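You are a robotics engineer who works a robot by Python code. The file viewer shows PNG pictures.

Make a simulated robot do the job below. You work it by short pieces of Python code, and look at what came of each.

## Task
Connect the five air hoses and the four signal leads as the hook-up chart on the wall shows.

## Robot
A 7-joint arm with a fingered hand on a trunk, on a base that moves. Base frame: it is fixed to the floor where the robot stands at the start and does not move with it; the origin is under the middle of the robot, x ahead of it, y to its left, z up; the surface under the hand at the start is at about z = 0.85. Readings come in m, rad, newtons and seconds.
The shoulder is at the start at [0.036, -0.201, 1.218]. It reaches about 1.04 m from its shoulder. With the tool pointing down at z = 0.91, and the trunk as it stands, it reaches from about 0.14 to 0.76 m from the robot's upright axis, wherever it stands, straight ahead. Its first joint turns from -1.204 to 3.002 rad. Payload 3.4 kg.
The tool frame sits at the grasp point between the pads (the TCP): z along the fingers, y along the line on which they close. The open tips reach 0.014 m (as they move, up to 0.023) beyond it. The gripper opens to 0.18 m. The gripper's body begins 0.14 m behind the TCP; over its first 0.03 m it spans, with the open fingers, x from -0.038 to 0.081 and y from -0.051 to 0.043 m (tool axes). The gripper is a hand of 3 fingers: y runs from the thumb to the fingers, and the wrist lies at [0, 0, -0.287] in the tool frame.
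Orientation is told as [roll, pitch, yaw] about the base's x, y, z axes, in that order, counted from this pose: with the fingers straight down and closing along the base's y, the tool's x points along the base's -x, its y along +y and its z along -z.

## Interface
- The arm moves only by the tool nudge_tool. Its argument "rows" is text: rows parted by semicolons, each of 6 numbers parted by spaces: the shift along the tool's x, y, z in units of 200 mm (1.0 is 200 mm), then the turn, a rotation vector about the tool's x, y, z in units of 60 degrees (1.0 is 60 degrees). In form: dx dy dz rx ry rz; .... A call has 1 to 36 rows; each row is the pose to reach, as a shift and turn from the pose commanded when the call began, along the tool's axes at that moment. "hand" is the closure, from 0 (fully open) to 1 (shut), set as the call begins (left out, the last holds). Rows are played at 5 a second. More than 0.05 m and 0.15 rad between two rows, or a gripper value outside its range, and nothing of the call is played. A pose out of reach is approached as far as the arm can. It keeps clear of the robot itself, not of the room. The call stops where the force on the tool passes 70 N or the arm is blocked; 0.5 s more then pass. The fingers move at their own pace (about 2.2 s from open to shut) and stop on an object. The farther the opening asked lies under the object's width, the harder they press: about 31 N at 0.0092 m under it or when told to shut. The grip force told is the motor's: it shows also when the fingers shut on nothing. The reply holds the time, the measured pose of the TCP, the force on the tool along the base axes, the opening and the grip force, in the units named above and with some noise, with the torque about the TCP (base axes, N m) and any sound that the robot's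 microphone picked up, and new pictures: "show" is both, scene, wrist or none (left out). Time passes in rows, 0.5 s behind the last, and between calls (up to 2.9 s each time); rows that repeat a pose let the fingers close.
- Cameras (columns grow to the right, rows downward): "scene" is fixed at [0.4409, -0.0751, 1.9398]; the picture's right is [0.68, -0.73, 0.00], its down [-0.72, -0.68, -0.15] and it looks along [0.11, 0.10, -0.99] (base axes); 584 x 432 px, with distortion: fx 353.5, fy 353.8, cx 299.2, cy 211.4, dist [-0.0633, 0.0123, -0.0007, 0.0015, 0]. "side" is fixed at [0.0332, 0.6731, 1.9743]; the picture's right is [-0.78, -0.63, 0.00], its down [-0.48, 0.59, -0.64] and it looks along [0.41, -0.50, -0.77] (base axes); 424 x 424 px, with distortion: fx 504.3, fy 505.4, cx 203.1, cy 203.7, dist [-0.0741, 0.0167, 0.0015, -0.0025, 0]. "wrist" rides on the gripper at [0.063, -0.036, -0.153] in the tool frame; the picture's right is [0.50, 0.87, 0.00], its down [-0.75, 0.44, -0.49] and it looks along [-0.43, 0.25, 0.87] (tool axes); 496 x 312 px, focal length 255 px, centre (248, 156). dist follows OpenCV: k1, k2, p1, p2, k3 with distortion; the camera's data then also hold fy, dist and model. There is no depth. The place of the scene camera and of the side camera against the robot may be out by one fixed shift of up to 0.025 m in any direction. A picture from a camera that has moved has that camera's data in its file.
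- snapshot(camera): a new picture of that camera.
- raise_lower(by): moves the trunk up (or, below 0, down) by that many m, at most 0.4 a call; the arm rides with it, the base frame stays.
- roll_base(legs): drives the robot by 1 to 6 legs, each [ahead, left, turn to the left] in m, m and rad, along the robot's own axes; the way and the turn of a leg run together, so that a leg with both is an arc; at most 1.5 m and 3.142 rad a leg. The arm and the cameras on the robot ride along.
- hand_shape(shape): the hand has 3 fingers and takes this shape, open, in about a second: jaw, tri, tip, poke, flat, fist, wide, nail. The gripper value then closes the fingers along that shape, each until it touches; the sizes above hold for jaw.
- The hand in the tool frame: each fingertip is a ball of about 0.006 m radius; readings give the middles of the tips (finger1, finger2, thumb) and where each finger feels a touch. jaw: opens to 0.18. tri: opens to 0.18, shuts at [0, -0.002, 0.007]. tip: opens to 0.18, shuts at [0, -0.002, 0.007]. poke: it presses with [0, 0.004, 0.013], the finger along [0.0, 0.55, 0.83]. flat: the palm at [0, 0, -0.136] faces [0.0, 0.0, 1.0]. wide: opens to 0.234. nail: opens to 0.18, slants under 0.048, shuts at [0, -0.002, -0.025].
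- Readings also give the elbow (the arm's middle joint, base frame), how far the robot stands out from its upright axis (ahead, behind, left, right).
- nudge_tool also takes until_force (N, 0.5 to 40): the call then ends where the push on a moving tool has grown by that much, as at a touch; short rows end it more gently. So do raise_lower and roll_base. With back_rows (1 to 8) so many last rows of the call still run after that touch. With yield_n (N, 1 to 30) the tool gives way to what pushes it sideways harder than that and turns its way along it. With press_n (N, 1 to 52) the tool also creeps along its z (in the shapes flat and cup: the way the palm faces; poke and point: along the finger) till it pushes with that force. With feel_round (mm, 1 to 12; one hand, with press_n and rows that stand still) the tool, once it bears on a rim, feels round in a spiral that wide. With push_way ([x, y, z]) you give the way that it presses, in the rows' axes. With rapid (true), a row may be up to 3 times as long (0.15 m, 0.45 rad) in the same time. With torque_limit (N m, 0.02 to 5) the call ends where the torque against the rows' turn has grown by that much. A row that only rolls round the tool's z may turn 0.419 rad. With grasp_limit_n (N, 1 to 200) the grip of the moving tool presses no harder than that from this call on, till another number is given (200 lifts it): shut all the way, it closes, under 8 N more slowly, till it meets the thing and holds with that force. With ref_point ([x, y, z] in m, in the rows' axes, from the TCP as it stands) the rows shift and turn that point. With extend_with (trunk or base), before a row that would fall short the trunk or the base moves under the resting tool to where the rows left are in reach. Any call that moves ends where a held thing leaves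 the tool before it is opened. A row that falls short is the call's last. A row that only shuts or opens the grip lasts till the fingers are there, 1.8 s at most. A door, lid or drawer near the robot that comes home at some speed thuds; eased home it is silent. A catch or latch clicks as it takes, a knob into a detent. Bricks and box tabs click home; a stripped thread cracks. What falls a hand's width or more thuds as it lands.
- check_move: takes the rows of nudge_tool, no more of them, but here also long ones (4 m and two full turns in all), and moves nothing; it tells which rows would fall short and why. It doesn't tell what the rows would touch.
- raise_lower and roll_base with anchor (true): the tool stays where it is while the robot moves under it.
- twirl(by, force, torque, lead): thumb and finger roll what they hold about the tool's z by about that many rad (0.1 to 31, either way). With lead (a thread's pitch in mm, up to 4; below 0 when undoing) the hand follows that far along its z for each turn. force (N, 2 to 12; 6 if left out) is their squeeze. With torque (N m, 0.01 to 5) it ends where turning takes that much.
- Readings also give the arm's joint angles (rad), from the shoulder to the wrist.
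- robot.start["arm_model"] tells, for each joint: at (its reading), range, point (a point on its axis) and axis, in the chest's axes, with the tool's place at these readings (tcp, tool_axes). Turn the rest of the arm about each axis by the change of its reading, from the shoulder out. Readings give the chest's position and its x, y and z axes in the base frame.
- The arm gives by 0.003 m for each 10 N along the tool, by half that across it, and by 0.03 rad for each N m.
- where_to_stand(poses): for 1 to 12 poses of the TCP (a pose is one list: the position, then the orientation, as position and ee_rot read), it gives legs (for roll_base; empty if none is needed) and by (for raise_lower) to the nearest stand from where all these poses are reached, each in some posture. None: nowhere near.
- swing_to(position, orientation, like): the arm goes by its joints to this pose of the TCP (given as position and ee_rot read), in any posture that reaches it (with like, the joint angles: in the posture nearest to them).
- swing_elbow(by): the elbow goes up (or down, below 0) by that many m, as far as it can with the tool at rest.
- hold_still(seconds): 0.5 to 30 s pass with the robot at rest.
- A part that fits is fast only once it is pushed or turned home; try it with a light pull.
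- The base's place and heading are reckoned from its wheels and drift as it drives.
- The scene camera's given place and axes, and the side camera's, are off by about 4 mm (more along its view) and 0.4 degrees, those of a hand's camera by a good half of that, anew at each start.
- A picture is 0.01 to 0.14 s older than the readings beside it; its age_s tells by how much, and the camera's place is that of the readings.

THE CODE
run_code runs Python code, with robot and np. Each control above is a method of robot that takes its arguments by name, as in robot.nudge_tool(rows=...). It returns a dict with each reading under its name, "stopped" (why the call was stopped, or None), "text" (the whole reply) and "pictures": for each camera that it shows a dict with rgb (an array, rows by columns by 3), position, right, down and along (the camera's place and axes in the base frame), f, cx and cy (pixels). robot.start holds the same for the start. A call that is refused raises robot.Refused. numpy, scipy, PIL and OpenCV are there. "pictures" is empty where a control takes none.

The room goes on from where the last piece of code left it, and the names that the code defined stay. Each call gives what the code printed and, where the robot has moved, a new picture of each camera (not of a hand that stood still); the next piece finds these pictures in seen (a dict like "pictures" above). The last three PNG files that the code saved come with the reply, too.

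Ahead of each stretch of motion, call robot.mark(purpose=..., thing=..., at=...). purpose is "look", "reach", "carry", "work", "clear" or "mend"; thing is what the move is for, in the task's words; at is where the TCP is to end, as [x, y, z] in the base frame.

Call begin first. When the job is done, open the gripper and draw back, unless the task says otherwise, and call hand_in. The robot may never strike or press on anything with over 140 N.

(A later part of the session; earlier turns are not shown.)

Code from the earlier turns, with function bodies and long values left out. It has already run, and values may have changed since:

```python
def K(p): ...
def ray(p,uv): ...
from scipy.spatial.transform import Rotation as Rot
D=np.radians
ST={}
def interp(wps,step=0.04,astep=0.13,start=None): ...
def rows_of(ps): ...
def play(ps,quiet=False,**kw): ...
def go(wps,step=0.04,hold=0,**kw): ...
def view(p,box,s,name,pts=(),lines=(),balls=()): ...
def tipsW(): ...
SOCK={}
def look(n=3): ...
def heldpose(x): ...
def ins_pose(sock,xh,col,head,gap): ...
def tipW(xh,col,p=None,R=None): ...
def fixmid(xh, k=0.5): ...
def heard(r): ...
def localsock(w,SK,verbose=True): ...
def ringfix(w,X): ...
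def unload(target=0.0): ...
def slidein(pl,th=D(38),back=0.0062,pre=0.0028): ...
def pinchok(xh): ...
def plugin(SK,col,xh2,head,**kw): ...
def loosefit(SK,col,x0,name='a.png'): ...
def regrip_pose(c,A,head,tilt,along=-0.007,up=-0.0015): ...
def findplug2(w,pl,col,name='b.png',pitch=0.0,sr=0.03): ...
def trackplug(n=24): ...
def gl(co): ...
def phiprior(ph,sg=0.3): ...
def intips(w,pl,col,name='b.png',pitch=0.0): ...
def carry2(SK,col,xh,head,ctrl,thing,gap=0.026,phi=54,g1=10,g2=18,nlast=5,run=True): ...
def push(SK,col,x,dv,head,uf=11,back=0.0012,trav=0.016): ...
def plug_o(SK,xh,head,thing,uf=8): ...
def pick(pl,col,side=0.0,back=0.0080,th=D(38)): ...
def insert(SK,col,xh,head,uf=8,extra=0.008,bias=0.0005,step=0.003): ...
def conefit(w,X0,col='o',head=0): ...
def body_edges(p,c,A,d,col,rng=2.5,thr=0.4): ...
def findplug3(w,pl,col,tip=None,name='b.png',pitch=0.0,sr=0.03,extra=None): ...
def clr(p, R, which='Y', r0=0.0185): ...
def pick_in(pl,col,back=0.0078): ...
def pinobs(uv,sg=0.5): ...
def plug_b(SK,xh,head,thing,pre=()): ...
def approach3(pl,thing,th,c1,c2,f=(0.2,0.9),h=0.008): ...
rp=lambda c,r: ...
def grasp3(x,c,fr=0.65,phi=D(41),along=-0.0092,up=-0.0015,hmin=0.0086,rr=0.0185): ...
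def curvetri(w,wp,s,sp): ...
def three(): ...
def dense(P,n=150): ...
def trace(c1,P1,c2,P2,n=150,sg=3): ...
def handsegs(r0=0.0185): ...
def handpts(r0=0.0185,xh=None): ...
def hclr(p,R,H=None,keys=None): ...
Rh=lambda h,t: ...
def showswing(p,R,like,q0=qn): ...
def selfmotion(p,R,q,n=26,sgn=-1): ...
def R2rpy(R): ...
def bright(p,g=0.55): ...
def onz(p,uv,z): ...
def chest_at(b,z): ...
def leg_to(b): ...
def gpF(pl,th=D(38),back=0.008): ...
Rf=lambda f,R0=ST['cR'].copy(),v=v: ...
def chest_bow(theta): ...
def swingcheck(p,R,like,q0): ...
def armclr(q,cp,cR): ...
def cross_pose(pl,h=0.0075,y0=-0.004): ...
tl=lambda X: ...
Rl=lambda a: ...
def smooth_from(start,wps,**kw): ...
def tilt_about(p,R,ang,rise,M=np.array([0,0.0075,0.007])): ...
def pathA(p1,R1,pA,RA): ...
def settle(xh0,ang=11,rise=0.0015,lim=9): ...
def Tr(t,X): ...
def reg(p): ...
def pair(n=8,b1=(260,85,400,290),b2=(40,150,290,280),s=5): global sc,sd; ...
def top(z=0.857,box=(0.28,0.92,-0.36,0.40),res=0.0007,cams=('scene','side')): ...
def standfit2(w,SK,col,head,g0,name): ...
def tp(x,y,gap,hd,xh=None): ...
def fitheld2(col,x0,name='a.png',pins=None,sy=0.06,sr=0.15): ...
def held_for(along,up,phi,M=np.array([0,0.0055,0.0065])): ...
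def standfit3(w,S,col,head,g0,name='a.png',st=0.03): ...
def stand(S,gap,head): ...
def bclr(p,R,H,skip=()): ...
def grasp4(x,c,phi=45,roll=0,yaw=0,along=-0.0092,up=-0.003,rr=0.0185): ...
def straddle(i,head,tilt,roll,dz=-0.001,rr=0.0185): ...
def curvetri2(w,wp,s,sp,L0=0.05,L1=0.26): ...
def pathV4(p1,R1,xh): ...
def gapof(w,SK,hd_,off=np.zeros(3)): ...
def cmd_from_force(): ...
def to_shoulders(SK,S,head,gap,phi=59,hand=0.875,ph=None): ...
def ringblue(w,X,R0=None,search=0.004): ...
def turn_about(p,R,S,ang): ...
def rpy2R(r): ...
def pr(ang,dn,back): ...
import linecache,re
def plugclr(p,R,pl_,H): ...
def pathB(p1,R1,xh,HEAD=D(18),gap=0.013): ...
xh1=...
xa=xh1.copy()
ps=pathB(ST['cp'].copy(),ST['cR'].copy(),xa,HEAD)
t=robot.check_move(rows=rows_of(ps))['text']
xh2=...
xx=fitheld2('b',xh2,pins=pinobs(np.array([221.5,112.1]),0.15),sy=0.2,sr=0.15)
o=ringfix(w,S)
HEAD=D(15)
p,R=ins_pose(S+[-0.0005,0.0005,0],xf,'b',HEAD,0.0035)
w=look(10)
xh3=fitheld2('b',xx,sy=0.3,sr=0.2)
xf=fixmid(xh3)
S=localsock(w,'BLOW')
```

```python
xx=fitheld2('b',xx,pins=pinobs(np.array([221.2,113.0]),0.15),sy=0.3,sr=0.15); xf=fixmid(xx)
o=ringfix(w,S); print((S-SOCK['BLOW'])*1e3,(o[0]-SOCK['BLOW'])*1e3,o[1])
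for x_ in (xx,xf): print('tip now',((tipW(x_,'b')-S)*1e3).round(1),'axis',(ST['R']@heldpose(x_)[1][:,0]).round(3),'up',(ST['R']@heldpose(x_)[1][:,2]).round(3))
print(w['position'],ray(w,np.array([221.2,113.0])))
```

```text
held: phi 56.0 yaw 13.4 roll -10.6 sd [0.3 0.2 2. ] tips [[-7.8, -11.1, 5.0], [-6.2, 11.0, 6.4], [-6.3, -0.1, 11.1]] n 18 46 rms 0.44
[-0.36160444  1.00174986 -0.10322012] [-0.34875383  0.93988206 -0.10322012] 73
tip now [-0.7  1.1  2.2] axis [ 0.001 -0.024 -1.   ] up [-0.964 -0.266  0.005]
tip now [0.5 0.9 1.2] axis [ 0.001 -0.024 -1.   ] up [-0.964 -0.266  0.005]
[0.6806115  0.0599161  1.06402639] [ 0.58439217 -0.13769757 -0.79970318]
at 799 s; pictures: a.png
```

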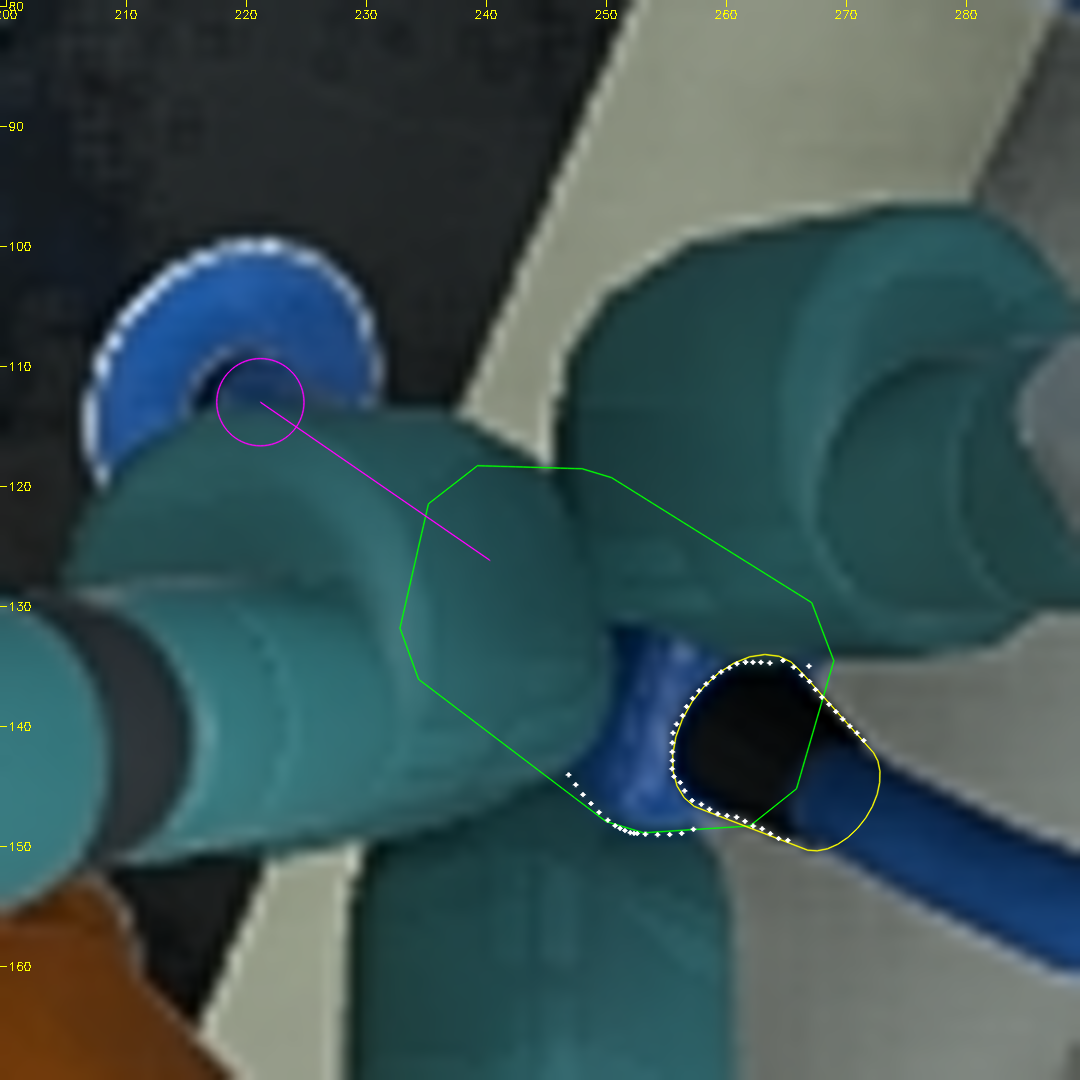

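```python
p0,R0=ST['cp'].copy(),ST['cR'].copy()
robot.mark(purpose='work',thing='air hose plug into VACUUM BLOW',at=(p0+[0,-0.001,-0.018]).tolist())
r=play([(p0+[0,-0.001,-dz],R0) for dz in (0.0015,0.0055,0.0095,0.0135,0.0165,0.0185)],until_force=5); print(heard(r))
w=look(8); xl=fitheld2('b',xx,sy=0.1,sr=0.15); S2=localsock(w,'BLOW'); xl=fixmid(xl)
print('rear-S',((ST['p']+ST['R']@xl[:3]-S)*1e3).round(1))
xs,c,A=standfit3(w,S,'b',HEAD,0.014,name='b.png')
```

```text
t 800.6 stop stopped in row 6: the force on the tool changed by as much as was asked; the commanded pose now lies on the row's line, as far along as the tool got p [0.7964, 0.0271, 0.931] rpy [0.571, 0.21, -1.49] F [-1.2, -0.7, 1.3] T [-0.02, -0.03, 0.02] w 0.0093 gf 9.5
   tips [[0.012, 0.0009, 0.0066], [-0.0096, 0.006, 0.0066], [-0.0005, -0.0018, 0.0038]] q [1.1, 1.009, -1.557, 1.709, 0.764, -0.782, 1.264]
   > touch: [[0.0081, 0.0014, 0.0066], [-0.0059, 0.0051, 0.0076], [0.0013, 0.0005, 0.0068]]
   > joints allow a turn about the tool's z of: [3.491, -4.887]
   > stops so far: 1, the hardest at 72 N
   > stopped in row 6: the force on the tool changed by as much as was asked; the commanded pose now lies on the row's line, as far along as the tool got
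[]
held: phi 60.4 yaw 15.1 roll -8.9 sd [3.3 1.7 3.3] tips [[-8.3, -11.0, 6.6], [-5.1, 10.9, 5.6], [-6.2, 0.6, 12.2]] n 18 48 rms 0.46
  ring SUCK [1.5 1.3 0.2] 11.26 57
  ring LOW [ 1.7  0.8 -0.1] 11.16 42
rear-S [ 3.2  1.6 45. ]
gap mm 20.1 head/tilt [16.8 -2.4  1.9] rms 0.42 tips [[-7.4, -11.2, 4.9], [-5.0, 10.9, 5.1], [-5.1, 0.1, 11.1]]
at 801 s; pictures: scene, wrist, side, a.png, b.png
```

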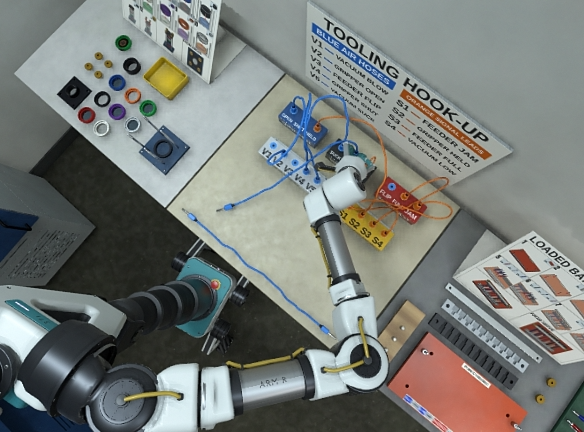

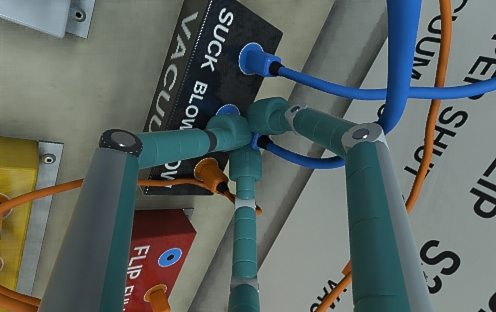

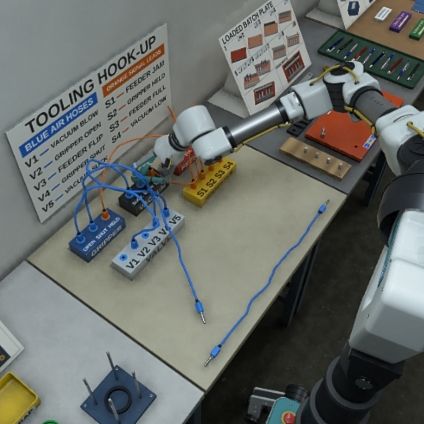

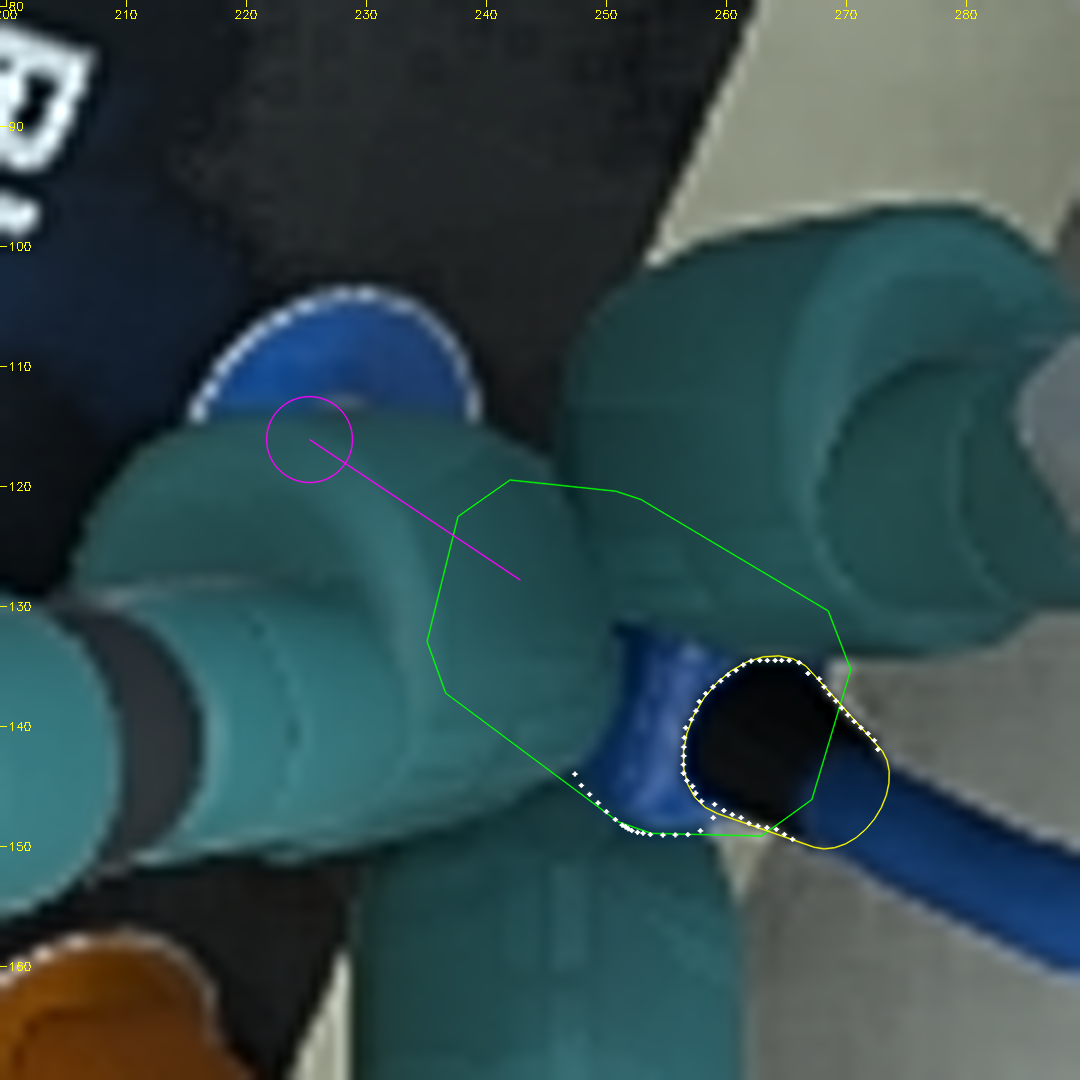

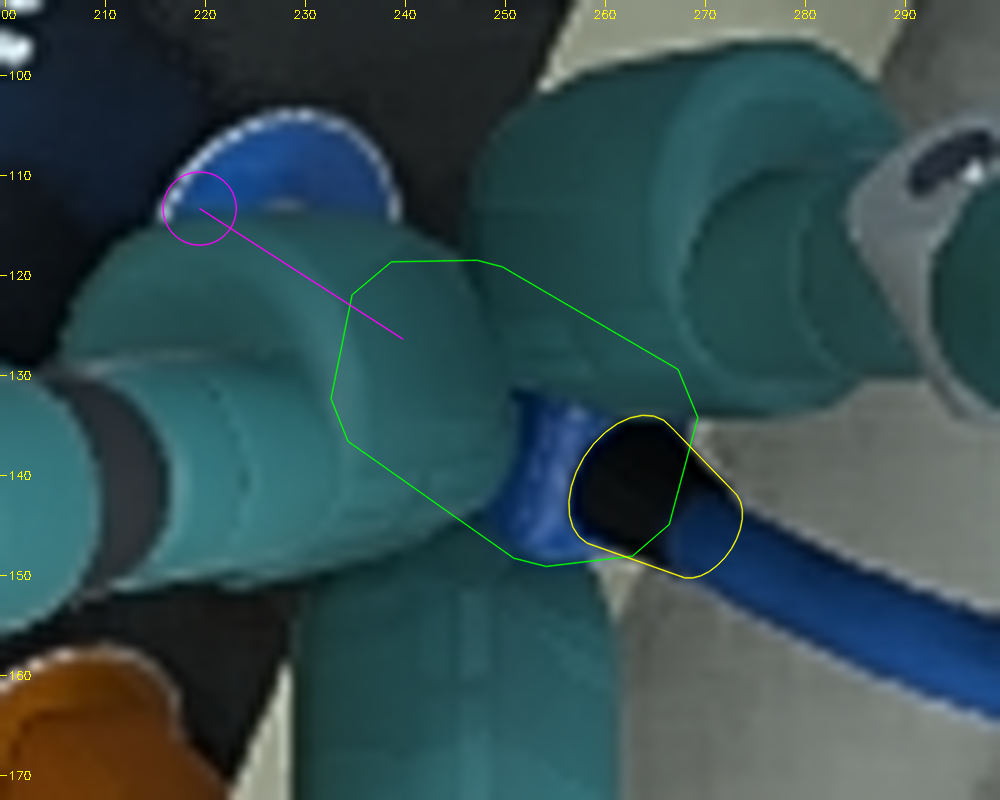

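```python
p0,R0=ST['cp'].copy(),ST['cR'].copy(); hd=np.array([np.cos(HEAD),np.sin(HEAD),0])
r=play([(p0+hd*min(0.001,dz*0.3)+[0,0,-dz],R0) for dz in (0.003,0.006,0.009,0.012,0.014)],until_force=10,grasp_limit_n=12); print(heard(r))
w=look(8); S2=localsock(w,'BLOW')
xs,c,A=standfit3(w,S2,'b',HEAD,0.014,name='b.png')
```

```text
t 802.6 stop stopped in row 5: the force on the tool changed by as much as was asked; the commanded pose now lies on the row's line, as far along as the tool got p [0.7967, 0.0265, 0.9239] rpy [0.571, 0.21, -1.49] F [-2.6, -1.5, 3.6] T [0.01, -0.04, 0.02] w 0.0086 gf 11.4
   tips [[0.0112, -0.0005, 0.0059], [-0.0086, 0.0057, 0.0068], [0.0004, -0.0015, 0.0036]] q [1.084, 1.0, -1.552, 1.695, 0.752, -0.77, 1.265]
   > touch: [[0.0076, 0.0008, 0.0059], [-0.0058, 0.0047, 0.0069], [0.0026, 0.0008, 0.0087]]
   > joints allow a turn about the tool's z of: [3.491, -4.887]
   > stops so far: 1, the hardest at 72 N
   > stopped in row 5: the force on the tool changed by as much as was asked; the commanded pose now lies on the row's line, as far along as the tool got
[]
  ring SUCK [0.3 0.9 0. ] 11.22 54
  ring LOW [ 0.5  0.7 -0. ] 11.21 39
gap mm 12.1 head/tilt [15.4 -1.1  1.4] rms 0.26 tips [[-7.0, -11.1, 7.9], [-5.3, 9.5, 5.9], [-5.9, -0.8, 11.9]]
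at 803 s; pictures: scene, wrist, side, b.png
```

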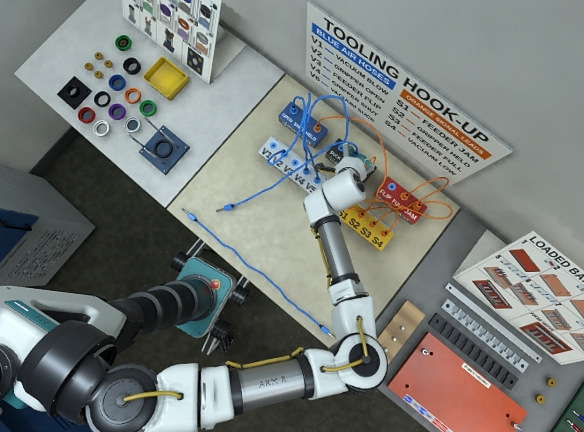

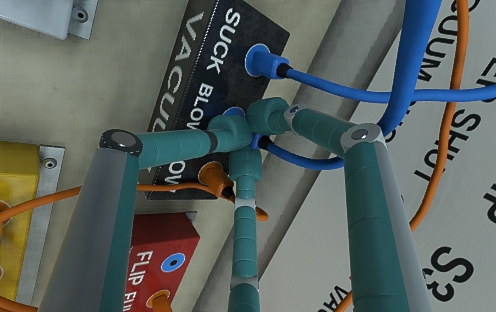

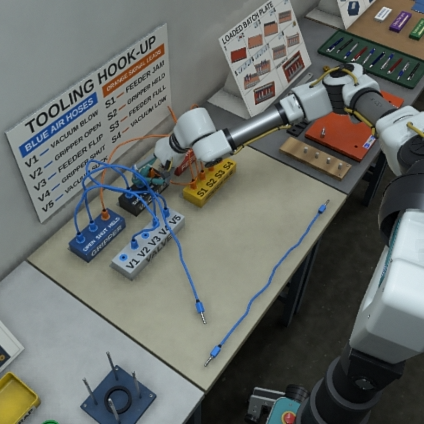

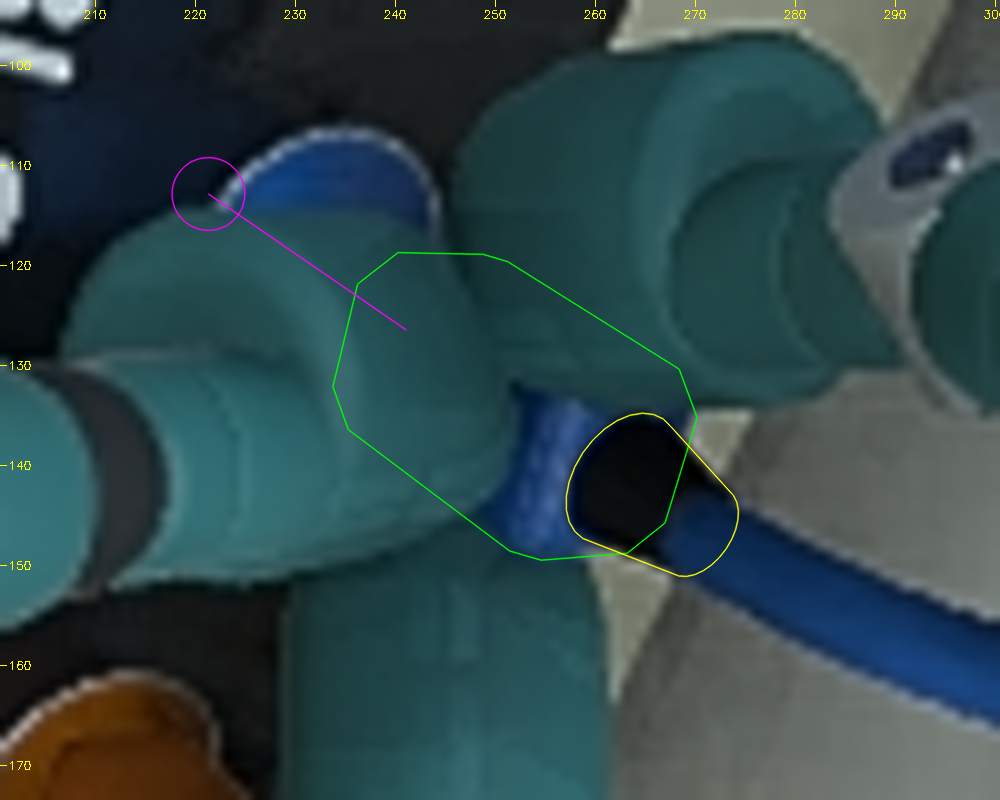

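```python
keys=sorted([k for k in linecache.cache if re.match(r'code\d+$',k)],key=lambda k:int(k[4:]))
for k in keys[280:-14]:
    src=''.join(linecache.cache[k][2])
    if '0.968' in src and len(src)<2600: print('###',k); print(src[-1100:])
robot.mark(purpose='work',thing='air hose plug: press home in VACUUM BLOW',at=(S2+[-0.004,0,0.035]).tolist())
S,xs,c,A,M=to_shoulders('BLOW',S2,HEAD,0.012)
```

```text
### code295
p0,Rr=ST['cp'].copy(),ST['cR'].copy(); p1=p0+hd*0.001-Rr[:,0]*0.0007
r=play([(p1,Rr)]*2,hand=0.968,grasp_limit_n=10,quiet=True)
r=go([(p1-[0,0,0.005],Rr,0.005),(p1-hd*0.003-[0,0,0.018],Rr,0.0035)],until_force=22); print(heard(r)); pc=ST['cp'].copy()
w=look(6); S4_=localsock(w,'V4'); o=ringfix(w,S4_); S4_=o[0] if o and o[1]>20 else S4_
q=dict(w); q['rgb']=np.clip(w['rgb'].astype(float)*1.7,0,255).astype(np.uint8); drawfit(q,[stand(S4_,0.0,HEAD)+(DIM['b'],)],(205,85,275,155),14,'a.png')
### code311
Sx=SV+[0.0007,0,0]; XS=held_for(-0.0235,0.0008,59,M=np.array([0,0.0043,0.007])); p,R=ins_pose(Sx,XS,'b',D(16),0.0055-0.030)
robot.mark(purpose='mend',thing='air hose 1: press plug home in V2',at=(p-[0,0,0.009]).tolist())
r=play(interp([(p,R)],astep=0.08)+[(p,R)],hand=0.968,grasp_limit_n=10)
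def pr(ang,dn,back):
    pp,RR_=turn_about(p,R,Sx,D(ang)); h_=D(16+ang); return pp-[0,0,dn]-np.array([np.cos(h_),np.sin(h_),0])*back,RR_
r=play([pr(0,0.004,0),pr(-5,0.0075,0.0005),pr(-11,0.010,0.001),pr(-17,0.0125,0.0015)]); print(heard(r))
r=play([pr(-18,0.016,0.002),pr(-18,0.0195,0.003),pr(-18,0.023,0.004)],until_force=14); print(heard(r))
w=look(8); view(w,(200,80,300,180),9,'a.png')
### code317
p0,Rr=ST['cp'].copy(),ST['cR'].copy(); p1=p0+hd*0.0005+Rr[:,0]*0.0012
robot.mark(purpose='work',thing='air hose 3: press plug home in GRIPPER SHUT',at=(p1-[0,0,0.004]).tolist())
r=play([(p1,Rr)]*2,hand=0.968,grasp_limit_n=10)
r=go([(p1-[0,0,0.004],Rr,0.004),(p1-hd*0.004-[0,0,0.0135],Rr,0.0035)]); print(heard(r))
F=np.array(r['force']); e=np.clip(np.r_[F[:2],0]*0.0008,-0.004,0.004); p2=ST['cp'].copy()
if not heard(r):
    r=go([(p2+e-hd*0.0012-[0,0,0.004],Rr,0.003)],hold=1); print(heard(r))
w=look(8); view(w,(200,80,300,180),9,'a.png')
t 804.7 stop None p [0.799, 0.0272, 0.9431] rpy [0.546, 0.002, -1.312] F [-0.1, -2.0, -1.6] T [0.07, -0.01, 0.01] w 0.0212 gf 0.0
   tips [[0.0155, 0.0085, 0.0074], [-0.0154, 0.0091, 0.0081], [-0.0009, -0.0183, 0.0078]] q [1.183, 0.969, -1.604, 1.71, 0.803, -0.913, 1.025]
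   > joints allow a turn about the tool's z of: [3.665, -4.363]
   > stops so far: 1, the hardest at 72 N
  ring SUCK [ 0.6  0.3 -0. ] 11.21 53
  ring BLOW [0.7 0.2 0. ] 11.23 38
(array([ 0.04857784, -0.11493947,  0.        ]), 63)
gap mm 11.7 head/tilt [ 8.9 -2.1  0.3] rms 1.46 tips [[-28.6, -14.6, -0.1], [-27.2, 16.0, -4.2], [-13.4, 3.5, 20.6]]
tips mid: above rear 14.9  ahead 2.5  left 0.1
at 805 s; pictures: scene, wrist, side, a.png
```

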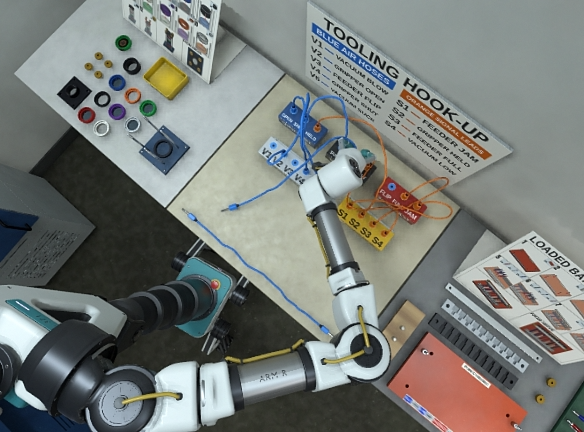

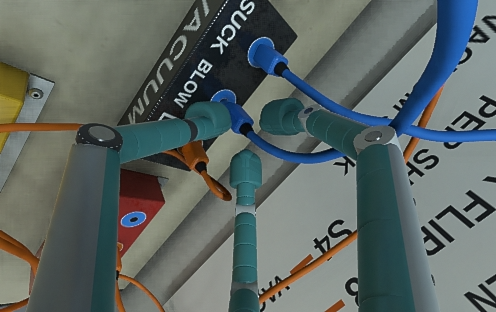

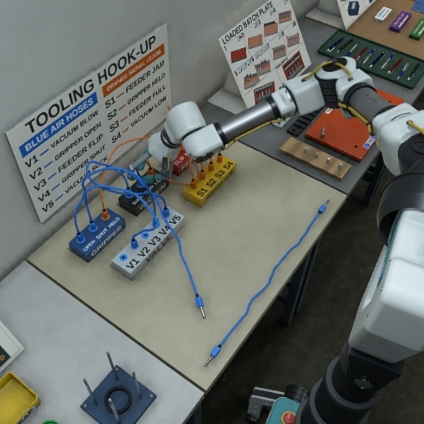

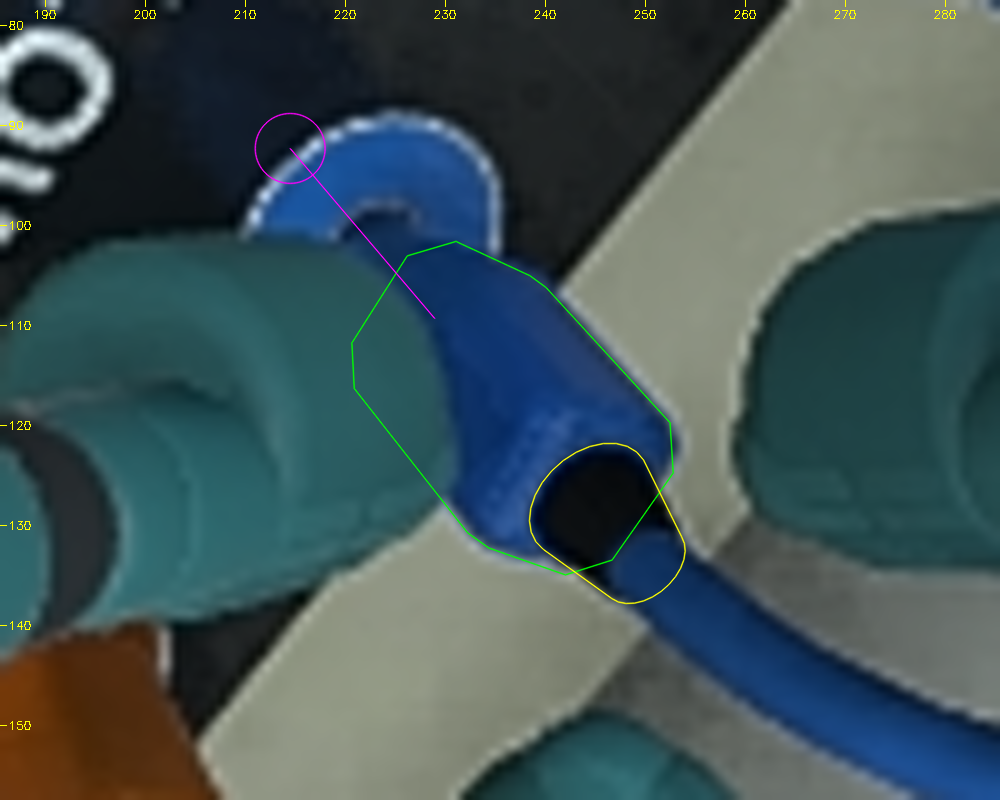

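```python
p0,Rr=ST['cp'].copy(),ST['cR'].copy(); hd=np.array([np.cos(HEAD),np.sin(HEAD),0]); p1=p0+hd*0.0005+Rr[:,0]*0.0005-[0,0,0.003]
r=play([(p1,Rr)]*2,hand=0.968,grasp_limit_n=10,quiet=True); print(r['force'],r['fingertips'])
r=go([(p1-[0,0,0.005],Rr,0.005),(p1-hd*0.002-[0,0,0.012],Rr,0.0035),(p1-hd*0.0035-[0,0,0.0245],Rr,0.0035)],until_force=20); print(heard(r)); pc=ST['cp'].copy()
w=look(8); S2=localsock(w,'BLOW'); xs,c,A=standfit3(w,S2,'b',HEAD,0.001,name='a.png')
```

```text
[0.1, -0.2, 1.6] [[0.0068, 0.0041, 0.0074], [-0.0092, 0.0042, 0.0068], [0.0003, -0.0072, 0.0056]]
t 808.2 stop None p [0.7953, 0.026, 0.9248] rpy [0.556, 0.003, -1.312] F [-3.4, -1.3, 14.4] T [0.03, -0.06, 0.01] w 0.0056 gf 2.6
   tips [[0.0081, 0.0052, 0.0069], [-0.009, 0.0053, 0.0081], [-0.0006, -0.0017, 0.0041]] q [1.141, 0.956, -1.602, 1.681, 0.761, -0.873, 1.04]
   > touch: [[0.0045, 0.0058, 0.0109], [-0.0055, 0.0055, 0.0092], [0.0003, -0.0014, 0.0106]]
   > joints allow a turn about the tool's z of: [3.665, -4.538]
   > heard: snap
   > stops so far: 1, the hardest at 72 N
['heard: snap']
  ring SUCK [ 0.8 -0.1 -0.1] 11.19 54
gap mm -8.8 head/tilt [31.   3.1 -0.4] rms 1.04 tips [[-28.4, -11.3, -0.8], [-28.3, 5.3, 3.3], [-27.7, -5.0, 8.7]]
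at 808 s; pictures: scene, wrist, side, a.png
```

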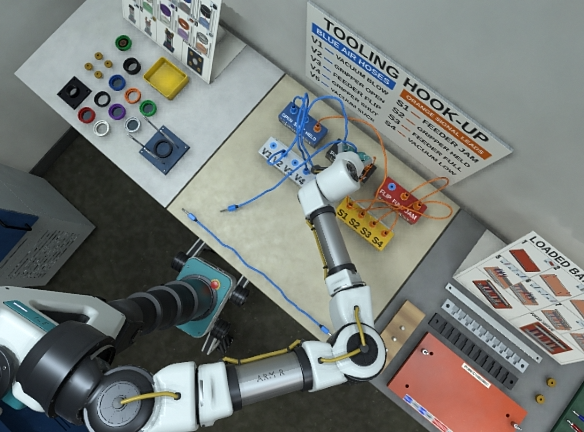

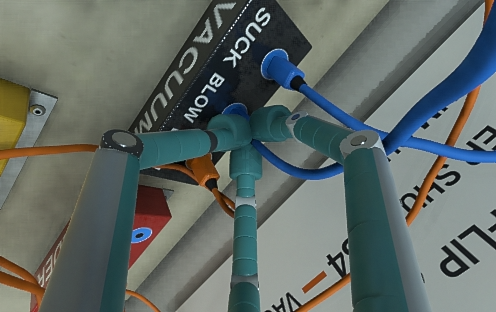

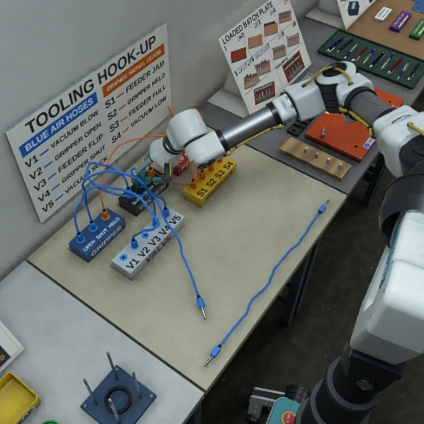

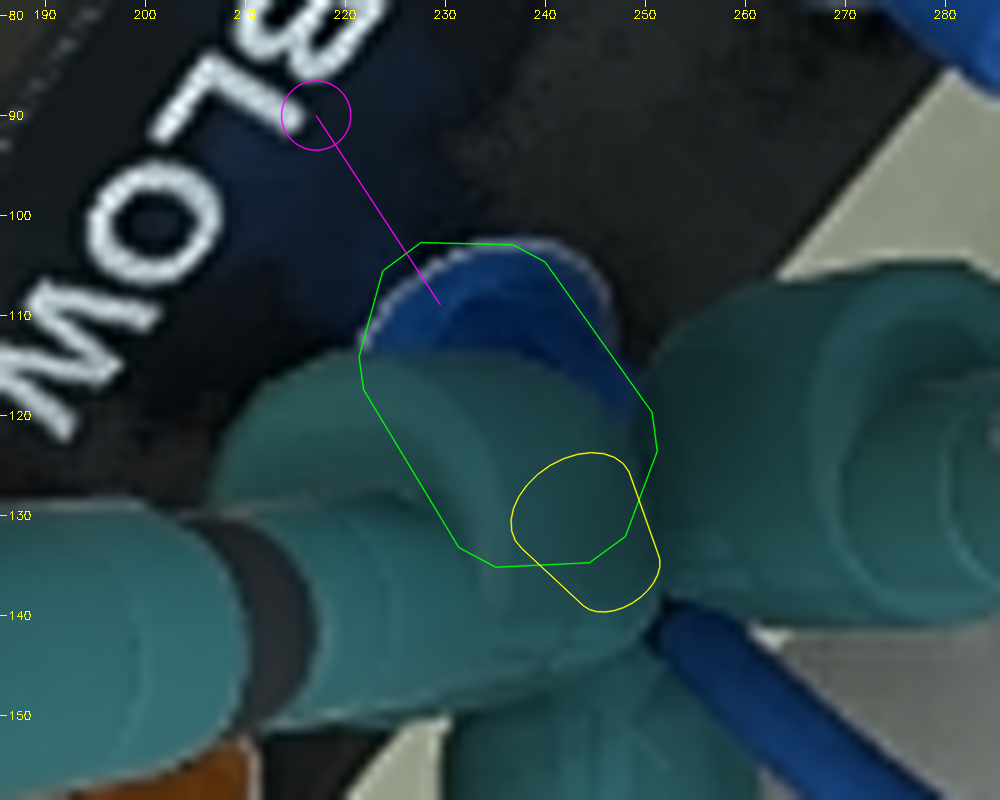

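```python
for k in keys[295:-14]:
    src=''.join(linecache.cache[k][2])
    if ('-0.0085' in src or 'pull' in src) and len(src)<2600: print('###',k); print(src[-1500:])
XP=held_for(-0.0085,-0.0015,57); p,R=ins_pose(S2,XP,'b',D(14),-0.030)
for r0 in (0.0185,0.012): Hh=handpts(r0); print({k:v for k,v in hclr(p,R,Hh).items() if v[0]<25},bclr(p,R,Hh))
print(p,ST['p'],pc)
```

```text
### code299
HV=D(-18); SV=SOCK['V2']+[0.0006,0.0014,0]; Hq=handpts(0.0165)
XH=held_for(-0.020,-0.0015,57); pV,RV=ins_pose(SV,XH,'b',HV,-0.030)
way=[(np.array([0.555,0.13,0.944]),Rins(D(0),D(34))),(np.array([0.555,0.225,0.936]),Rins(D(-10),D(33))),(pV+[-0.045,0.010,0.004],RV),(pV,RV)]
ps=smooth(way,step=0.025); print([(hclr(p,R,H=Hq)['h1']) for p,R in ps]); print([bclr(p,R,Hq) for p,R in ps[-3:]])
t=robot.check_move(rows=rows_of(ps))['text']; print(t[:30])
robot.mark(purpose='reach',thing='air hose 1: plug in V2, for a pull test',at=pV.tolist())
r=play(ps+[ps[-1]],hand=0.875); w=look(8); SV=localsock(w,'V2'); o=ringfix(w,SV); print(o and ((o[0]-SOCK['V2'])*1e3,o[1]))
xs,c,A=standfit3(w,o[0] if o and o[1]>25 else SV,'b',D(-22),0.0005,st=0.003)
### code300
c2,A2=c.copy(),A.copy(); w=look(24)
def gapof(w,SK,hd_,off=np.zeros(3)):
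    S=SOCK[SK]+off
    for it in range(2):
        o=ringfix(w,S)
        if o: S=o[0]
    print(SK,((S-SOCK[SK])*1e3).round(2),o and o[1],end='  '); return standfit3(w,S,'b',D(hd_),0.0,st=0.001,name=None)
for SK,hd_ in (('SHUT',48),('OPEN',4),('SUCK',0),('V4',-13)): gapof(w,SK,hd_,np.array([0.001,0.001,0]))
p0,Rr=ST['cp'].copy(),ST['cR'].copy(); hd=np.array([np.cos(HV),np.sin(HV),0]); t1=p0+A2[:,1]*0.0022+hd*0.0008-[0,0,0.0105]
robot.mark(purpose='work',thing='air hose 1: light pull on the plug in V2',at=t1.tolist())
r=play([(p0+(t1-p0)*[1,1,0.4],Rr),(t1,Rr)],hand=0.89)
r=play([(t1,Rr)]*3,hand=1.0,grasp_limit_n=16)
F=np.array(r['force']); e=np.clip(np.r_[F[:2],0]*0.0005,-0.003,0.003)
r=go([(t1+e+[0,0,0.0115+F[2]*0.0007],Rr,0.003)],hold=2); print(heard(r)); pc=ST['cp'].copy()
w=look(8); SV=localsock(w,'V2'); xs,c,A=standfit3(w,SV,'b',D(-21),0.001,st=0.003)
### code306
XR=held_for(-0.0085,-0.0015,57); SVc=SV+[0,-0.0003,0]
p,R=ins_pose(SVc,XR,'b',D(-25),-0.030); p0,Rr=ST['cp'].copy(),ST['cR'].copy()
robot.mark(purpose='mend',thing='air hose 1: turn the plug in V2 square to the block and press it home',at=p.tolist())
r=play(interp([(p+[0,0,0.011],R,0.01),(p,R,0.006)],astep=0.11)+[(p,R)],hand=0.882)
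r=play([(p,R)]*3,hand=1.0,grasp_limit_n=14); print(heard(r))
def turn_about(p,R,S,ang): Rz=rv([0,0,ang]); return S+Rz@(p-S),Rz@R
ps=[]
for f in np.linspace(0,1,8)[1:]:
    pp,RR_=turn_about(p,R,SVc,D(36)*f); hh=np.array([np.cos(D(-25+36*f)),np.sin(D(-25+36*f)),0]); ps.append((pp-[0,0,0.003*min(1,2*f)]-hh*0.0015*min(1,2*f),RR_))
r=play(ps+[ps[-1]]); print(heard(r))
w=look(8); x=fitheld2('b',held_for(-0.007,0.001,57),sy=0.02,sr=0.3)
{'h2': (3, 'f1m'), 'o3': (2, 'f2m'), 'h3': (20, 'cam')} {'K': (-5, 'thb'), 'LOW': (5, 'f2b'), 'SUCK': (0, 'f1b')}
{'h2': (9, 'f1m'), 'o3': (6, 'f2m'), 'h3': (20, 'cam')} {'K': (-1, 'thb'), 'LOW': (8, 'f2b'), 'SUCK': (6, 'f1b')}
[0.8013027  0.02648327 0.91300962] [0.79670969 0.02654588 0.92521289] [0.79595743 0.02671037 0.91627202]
at 808 s; pictures: none, as the robot has not moved
```

```python
XP=held_for(-0.0095,-0.0015,59); p,R=ins_pose(S2,XP,'b',D(15),-0.030)
ST['cp']=pc.copy(); ST['cR']=Rr.copy(); pu=ST['p'].copy()
robot.mark(purpose='work',thing='air hose plug in VACUUM BLOW: light pull',at=p.tolist())
r=play([(pu+[0.001,0.0005,-0.002],Rr),(np.r_[p[:2],pu[2]+0.001],R),(np.r_[p[:2],pu[2]+0.001],R),(p+[0,0,0.006],R),(p,R)],hand=0.885)
w=look(8); S3=localsock(w,'BLOW'); xs,c,A=standfit3(w,S3,'b',D(12),0.0,st=0.003,name='b.png')
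T=(np.array(tipsW())-c)@A
if abs(T[:2,1].mean())<0.0025 and -0.012<T[:2,0].mean()<-0.006:
    t1=ST['cp']-A[:,1]*T[:2,1].mean()*0.7; Rr=ST['cR'].copy()
    r=play([(t1,Rr)]*3,hand=1.0,grasp_limit_n=17); F=np.array(r['force']); z0=r['position'][2]; e=np.clip(np.r_[F[:2],0]*0.0005,-0.003,0.003)
    r=go([(t1+e+[0,0,0.0105+F[2]*0.0007],Rr,0.003)],hold=2); print(heard(r),'rise',r['position'][2]-z0); pc=ST['cp'].copy()
    w=look(8); S3=localsock(w,'BLOW'); xs,c,A=standfit3(w,S3,'b',D(12),0.001,st=0.003)
```

```text
t 810.1 stop None p [0.8014, 0.0259, 0.9132] rpy [0.54, -0.004, -1.311] F [0.5, 0.6, 0.0] T [0.04, -0.01, -0.01] w 0.0204 gf 0.0
   tips [[0.0152, 0.0079, 0.0078], [-0.0137, 0.0093, 0.0075], [-0.0005, -0.0175, 0.0068]] q [1.161, 0.939, -1.634, 1.651, 0.778, -0.866, 1.035]
   > joints allow a turn about the tool's z of: [3.665, -4.538]
   > stops so far: 1, the hardest at 72 N
  ring SUCK [ 0.5 -0.7 -0.1] 11.19 52
  ring BLOW [ 0.5 -0.9  0. ] 11.23 30
  ring LOW [ 0.7 -1.1 -0. ] 11.2 50
gap mm 0.4 head/tilt [29.1 -1.1  0.1] rms 0.81 tips [[-9.6, -12.6, -8.1], [-10.2, 15.7, -2.0], [2.9, -3.0, 17.2]]
t 811.0 stop None p [0.8014, 0.0271, 0.9137] rpy [0.539, -0.003, -1.31] F [-0.1, 2.0, 0.3] T [0.03, 0.03, 0.05] w 0.0112 gf 12.2
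   tips [[0.0107, 0.0062, 0.0067], [-0.0099, 0.0043, 0.0075], [0.0001, -0.0094, 0.006]] q [1.161, 0.939, -1.635, 1.653, 0.778, -0.866, 1.037]
   > mean force: [-0.27, 0.16, 0.18]
   > touch: [[0.0075, 0.0065, 0.0065], [-0.0071, 0.0055, 0.006], [-0.0011, -0.0062, 0.0081]]
   > joints allow a turn about the tool's z of: [3.665, -4.538]
   > stops so far: 1, the hardest at 72 N
t 812.3 stop None p [0.8017, 0.0266, 0.9208] rpy [0.534, -0.002, -1.311] F [-1.5, 0.3, -9.4] T [-0.01, 0.04, 0.03] w 0.0112 gf 17.5
   tips [[0.0116, 0.0025, 0.007], [-0.0101, 0.0034, 0.0064], [0.0007, -0.0074, 0.0046]] q [1.171, 0.944, -1.628, 1.669, 0.794, -0.885, 1.028]
   > mean force: [-0.95, 0.3, -9.72]
   > touch: [[0.0065, 0.0034, 0.0068], [-0.0075, 0.0021, 0.0067], [0.0001, -0.0042, 0.0069]]
   > joints allow a turn about the tool's z of: [3.665, -4.538]
   > stops so far: 1, the hardest at 72 N
[] rise 0.007099999999999995
  ring SUCK [0.8 0.9 0.2] 11.28 54
  ring LOW [ 1.1  0.3 -0. ] 11.18 36
gap mm 5.4 head/tilt [27.2 -0.6  0.1] rms 0.53 tips [[-9.3, -11.8, -1.7], [-10.2, 9.5, 2.5], [-6.2, -3.2, 10.1]]
at 812 s; pictures: scene, wrist, side, b.png, a.png
```

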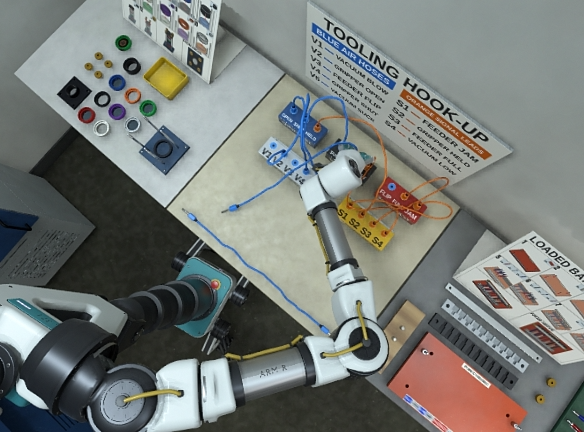

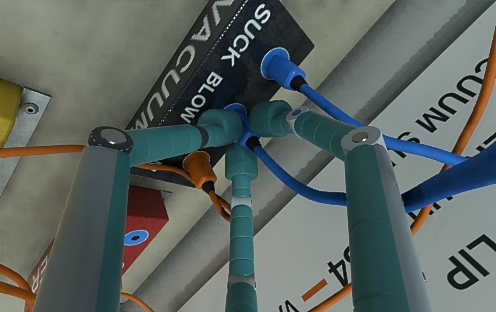

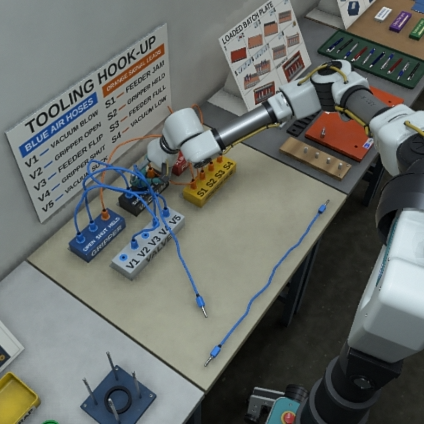

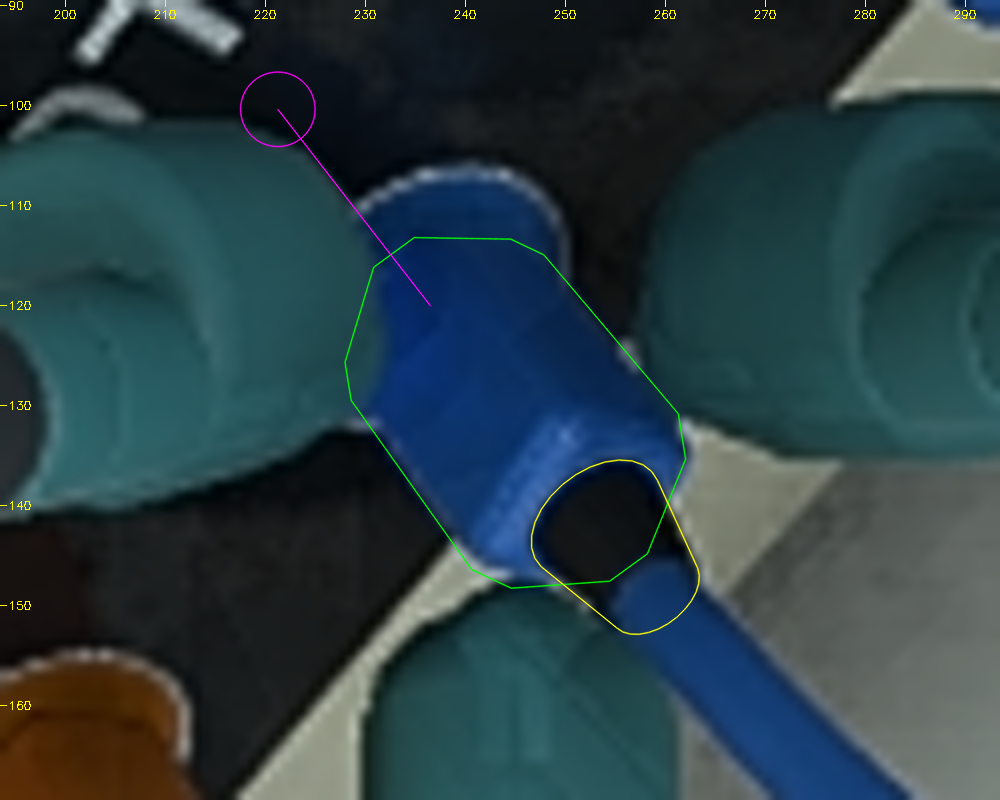

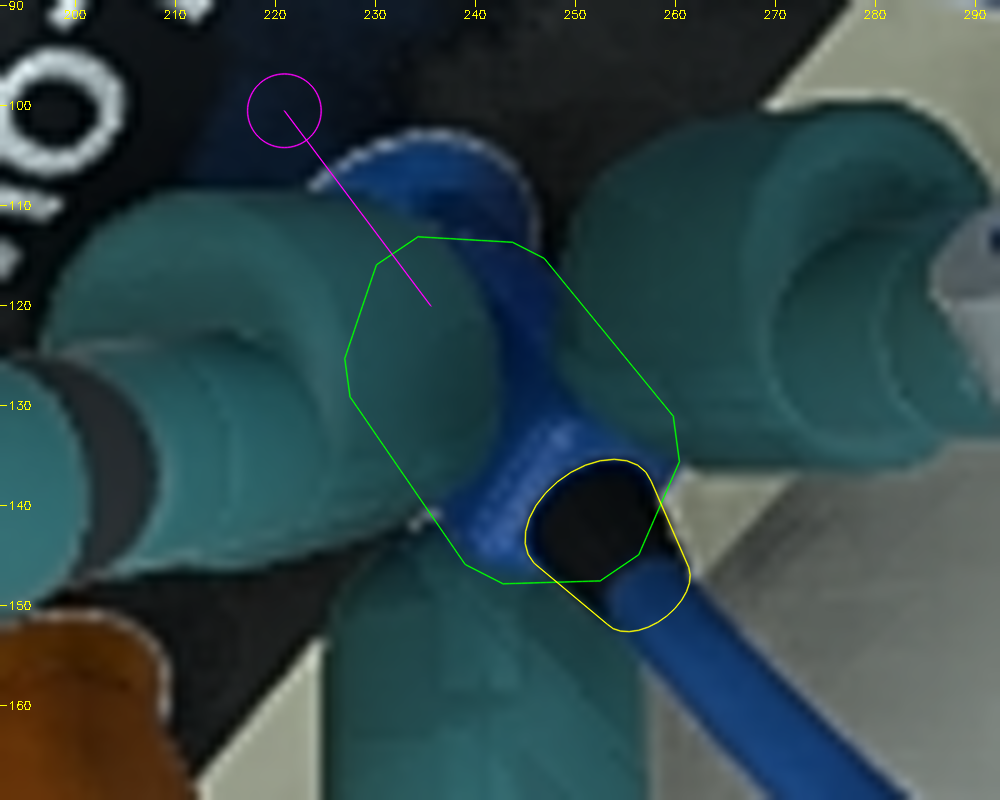

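```python
ST['cp']=pc.copy(); ST['cR']=Rr.copy(); hd=np.array([np.cos(D(15)),np.sin(D(15)),0])
robot.mark(purpose='work',thing='air hose plug: press home in VACUUM BLOW',at=(pc-[0,0,0.012]).tolist())
r=go([(pc-hd*0.001-[0,0,0.008],Rr,0.004),(pc-hd*0.003-[0,0,0.0205],Rr,0.0035)],hold=1); print(heard(r)); pc=ST['cp'].copy()
w=look(8); S3=localsock(w,'BLOW'); xs,c,A=standfit3(w,S3,'b',D(22),0.001,st=0.003)
```

```text
t 814.3 stop None p [0.798, 0.0259, 0.9127] rpy [0.549, -0.002, -1.313] F [-3.7, -3.0, 10.8] T [0.0, -0.05, -0.04] w 0.0101 gf 16.8
   tips [[0.0103, 0.0039, 0.0073], [-0.0096, 0.0046, 0.0069], [-0.0003, -0.0034, 0.0041]] q [1.143, 0.939, -1.623, 1.655, 0.759, -0.86, 1.045]
   > touch: [[0.0072, 0.0043, 0.0072], [-0.0066, 0.0043, 0.0071], [-0.0006, -0.0007, 0.0061]]
   > joints allow a turn about the tool's z of: [3.665, -4.538]
   > stops so far: 1, the hardest at 72 N
[]
  ring SUCK [-0.3  0.7 -0. ] 11.22 52
  ring LOW [-0.2  0.3 -0.1] 11.17 48
gap mm 2.1 head/tilt [23.2 -1.9  0.1] rms 1.25 tips [[-4.5, -11.1, 1.1], [-4.6, 8.7, 3.6], [-3.1, -1.8, 10.4]]
at 814 s; pictures: scene, wrist, side, a.png
```

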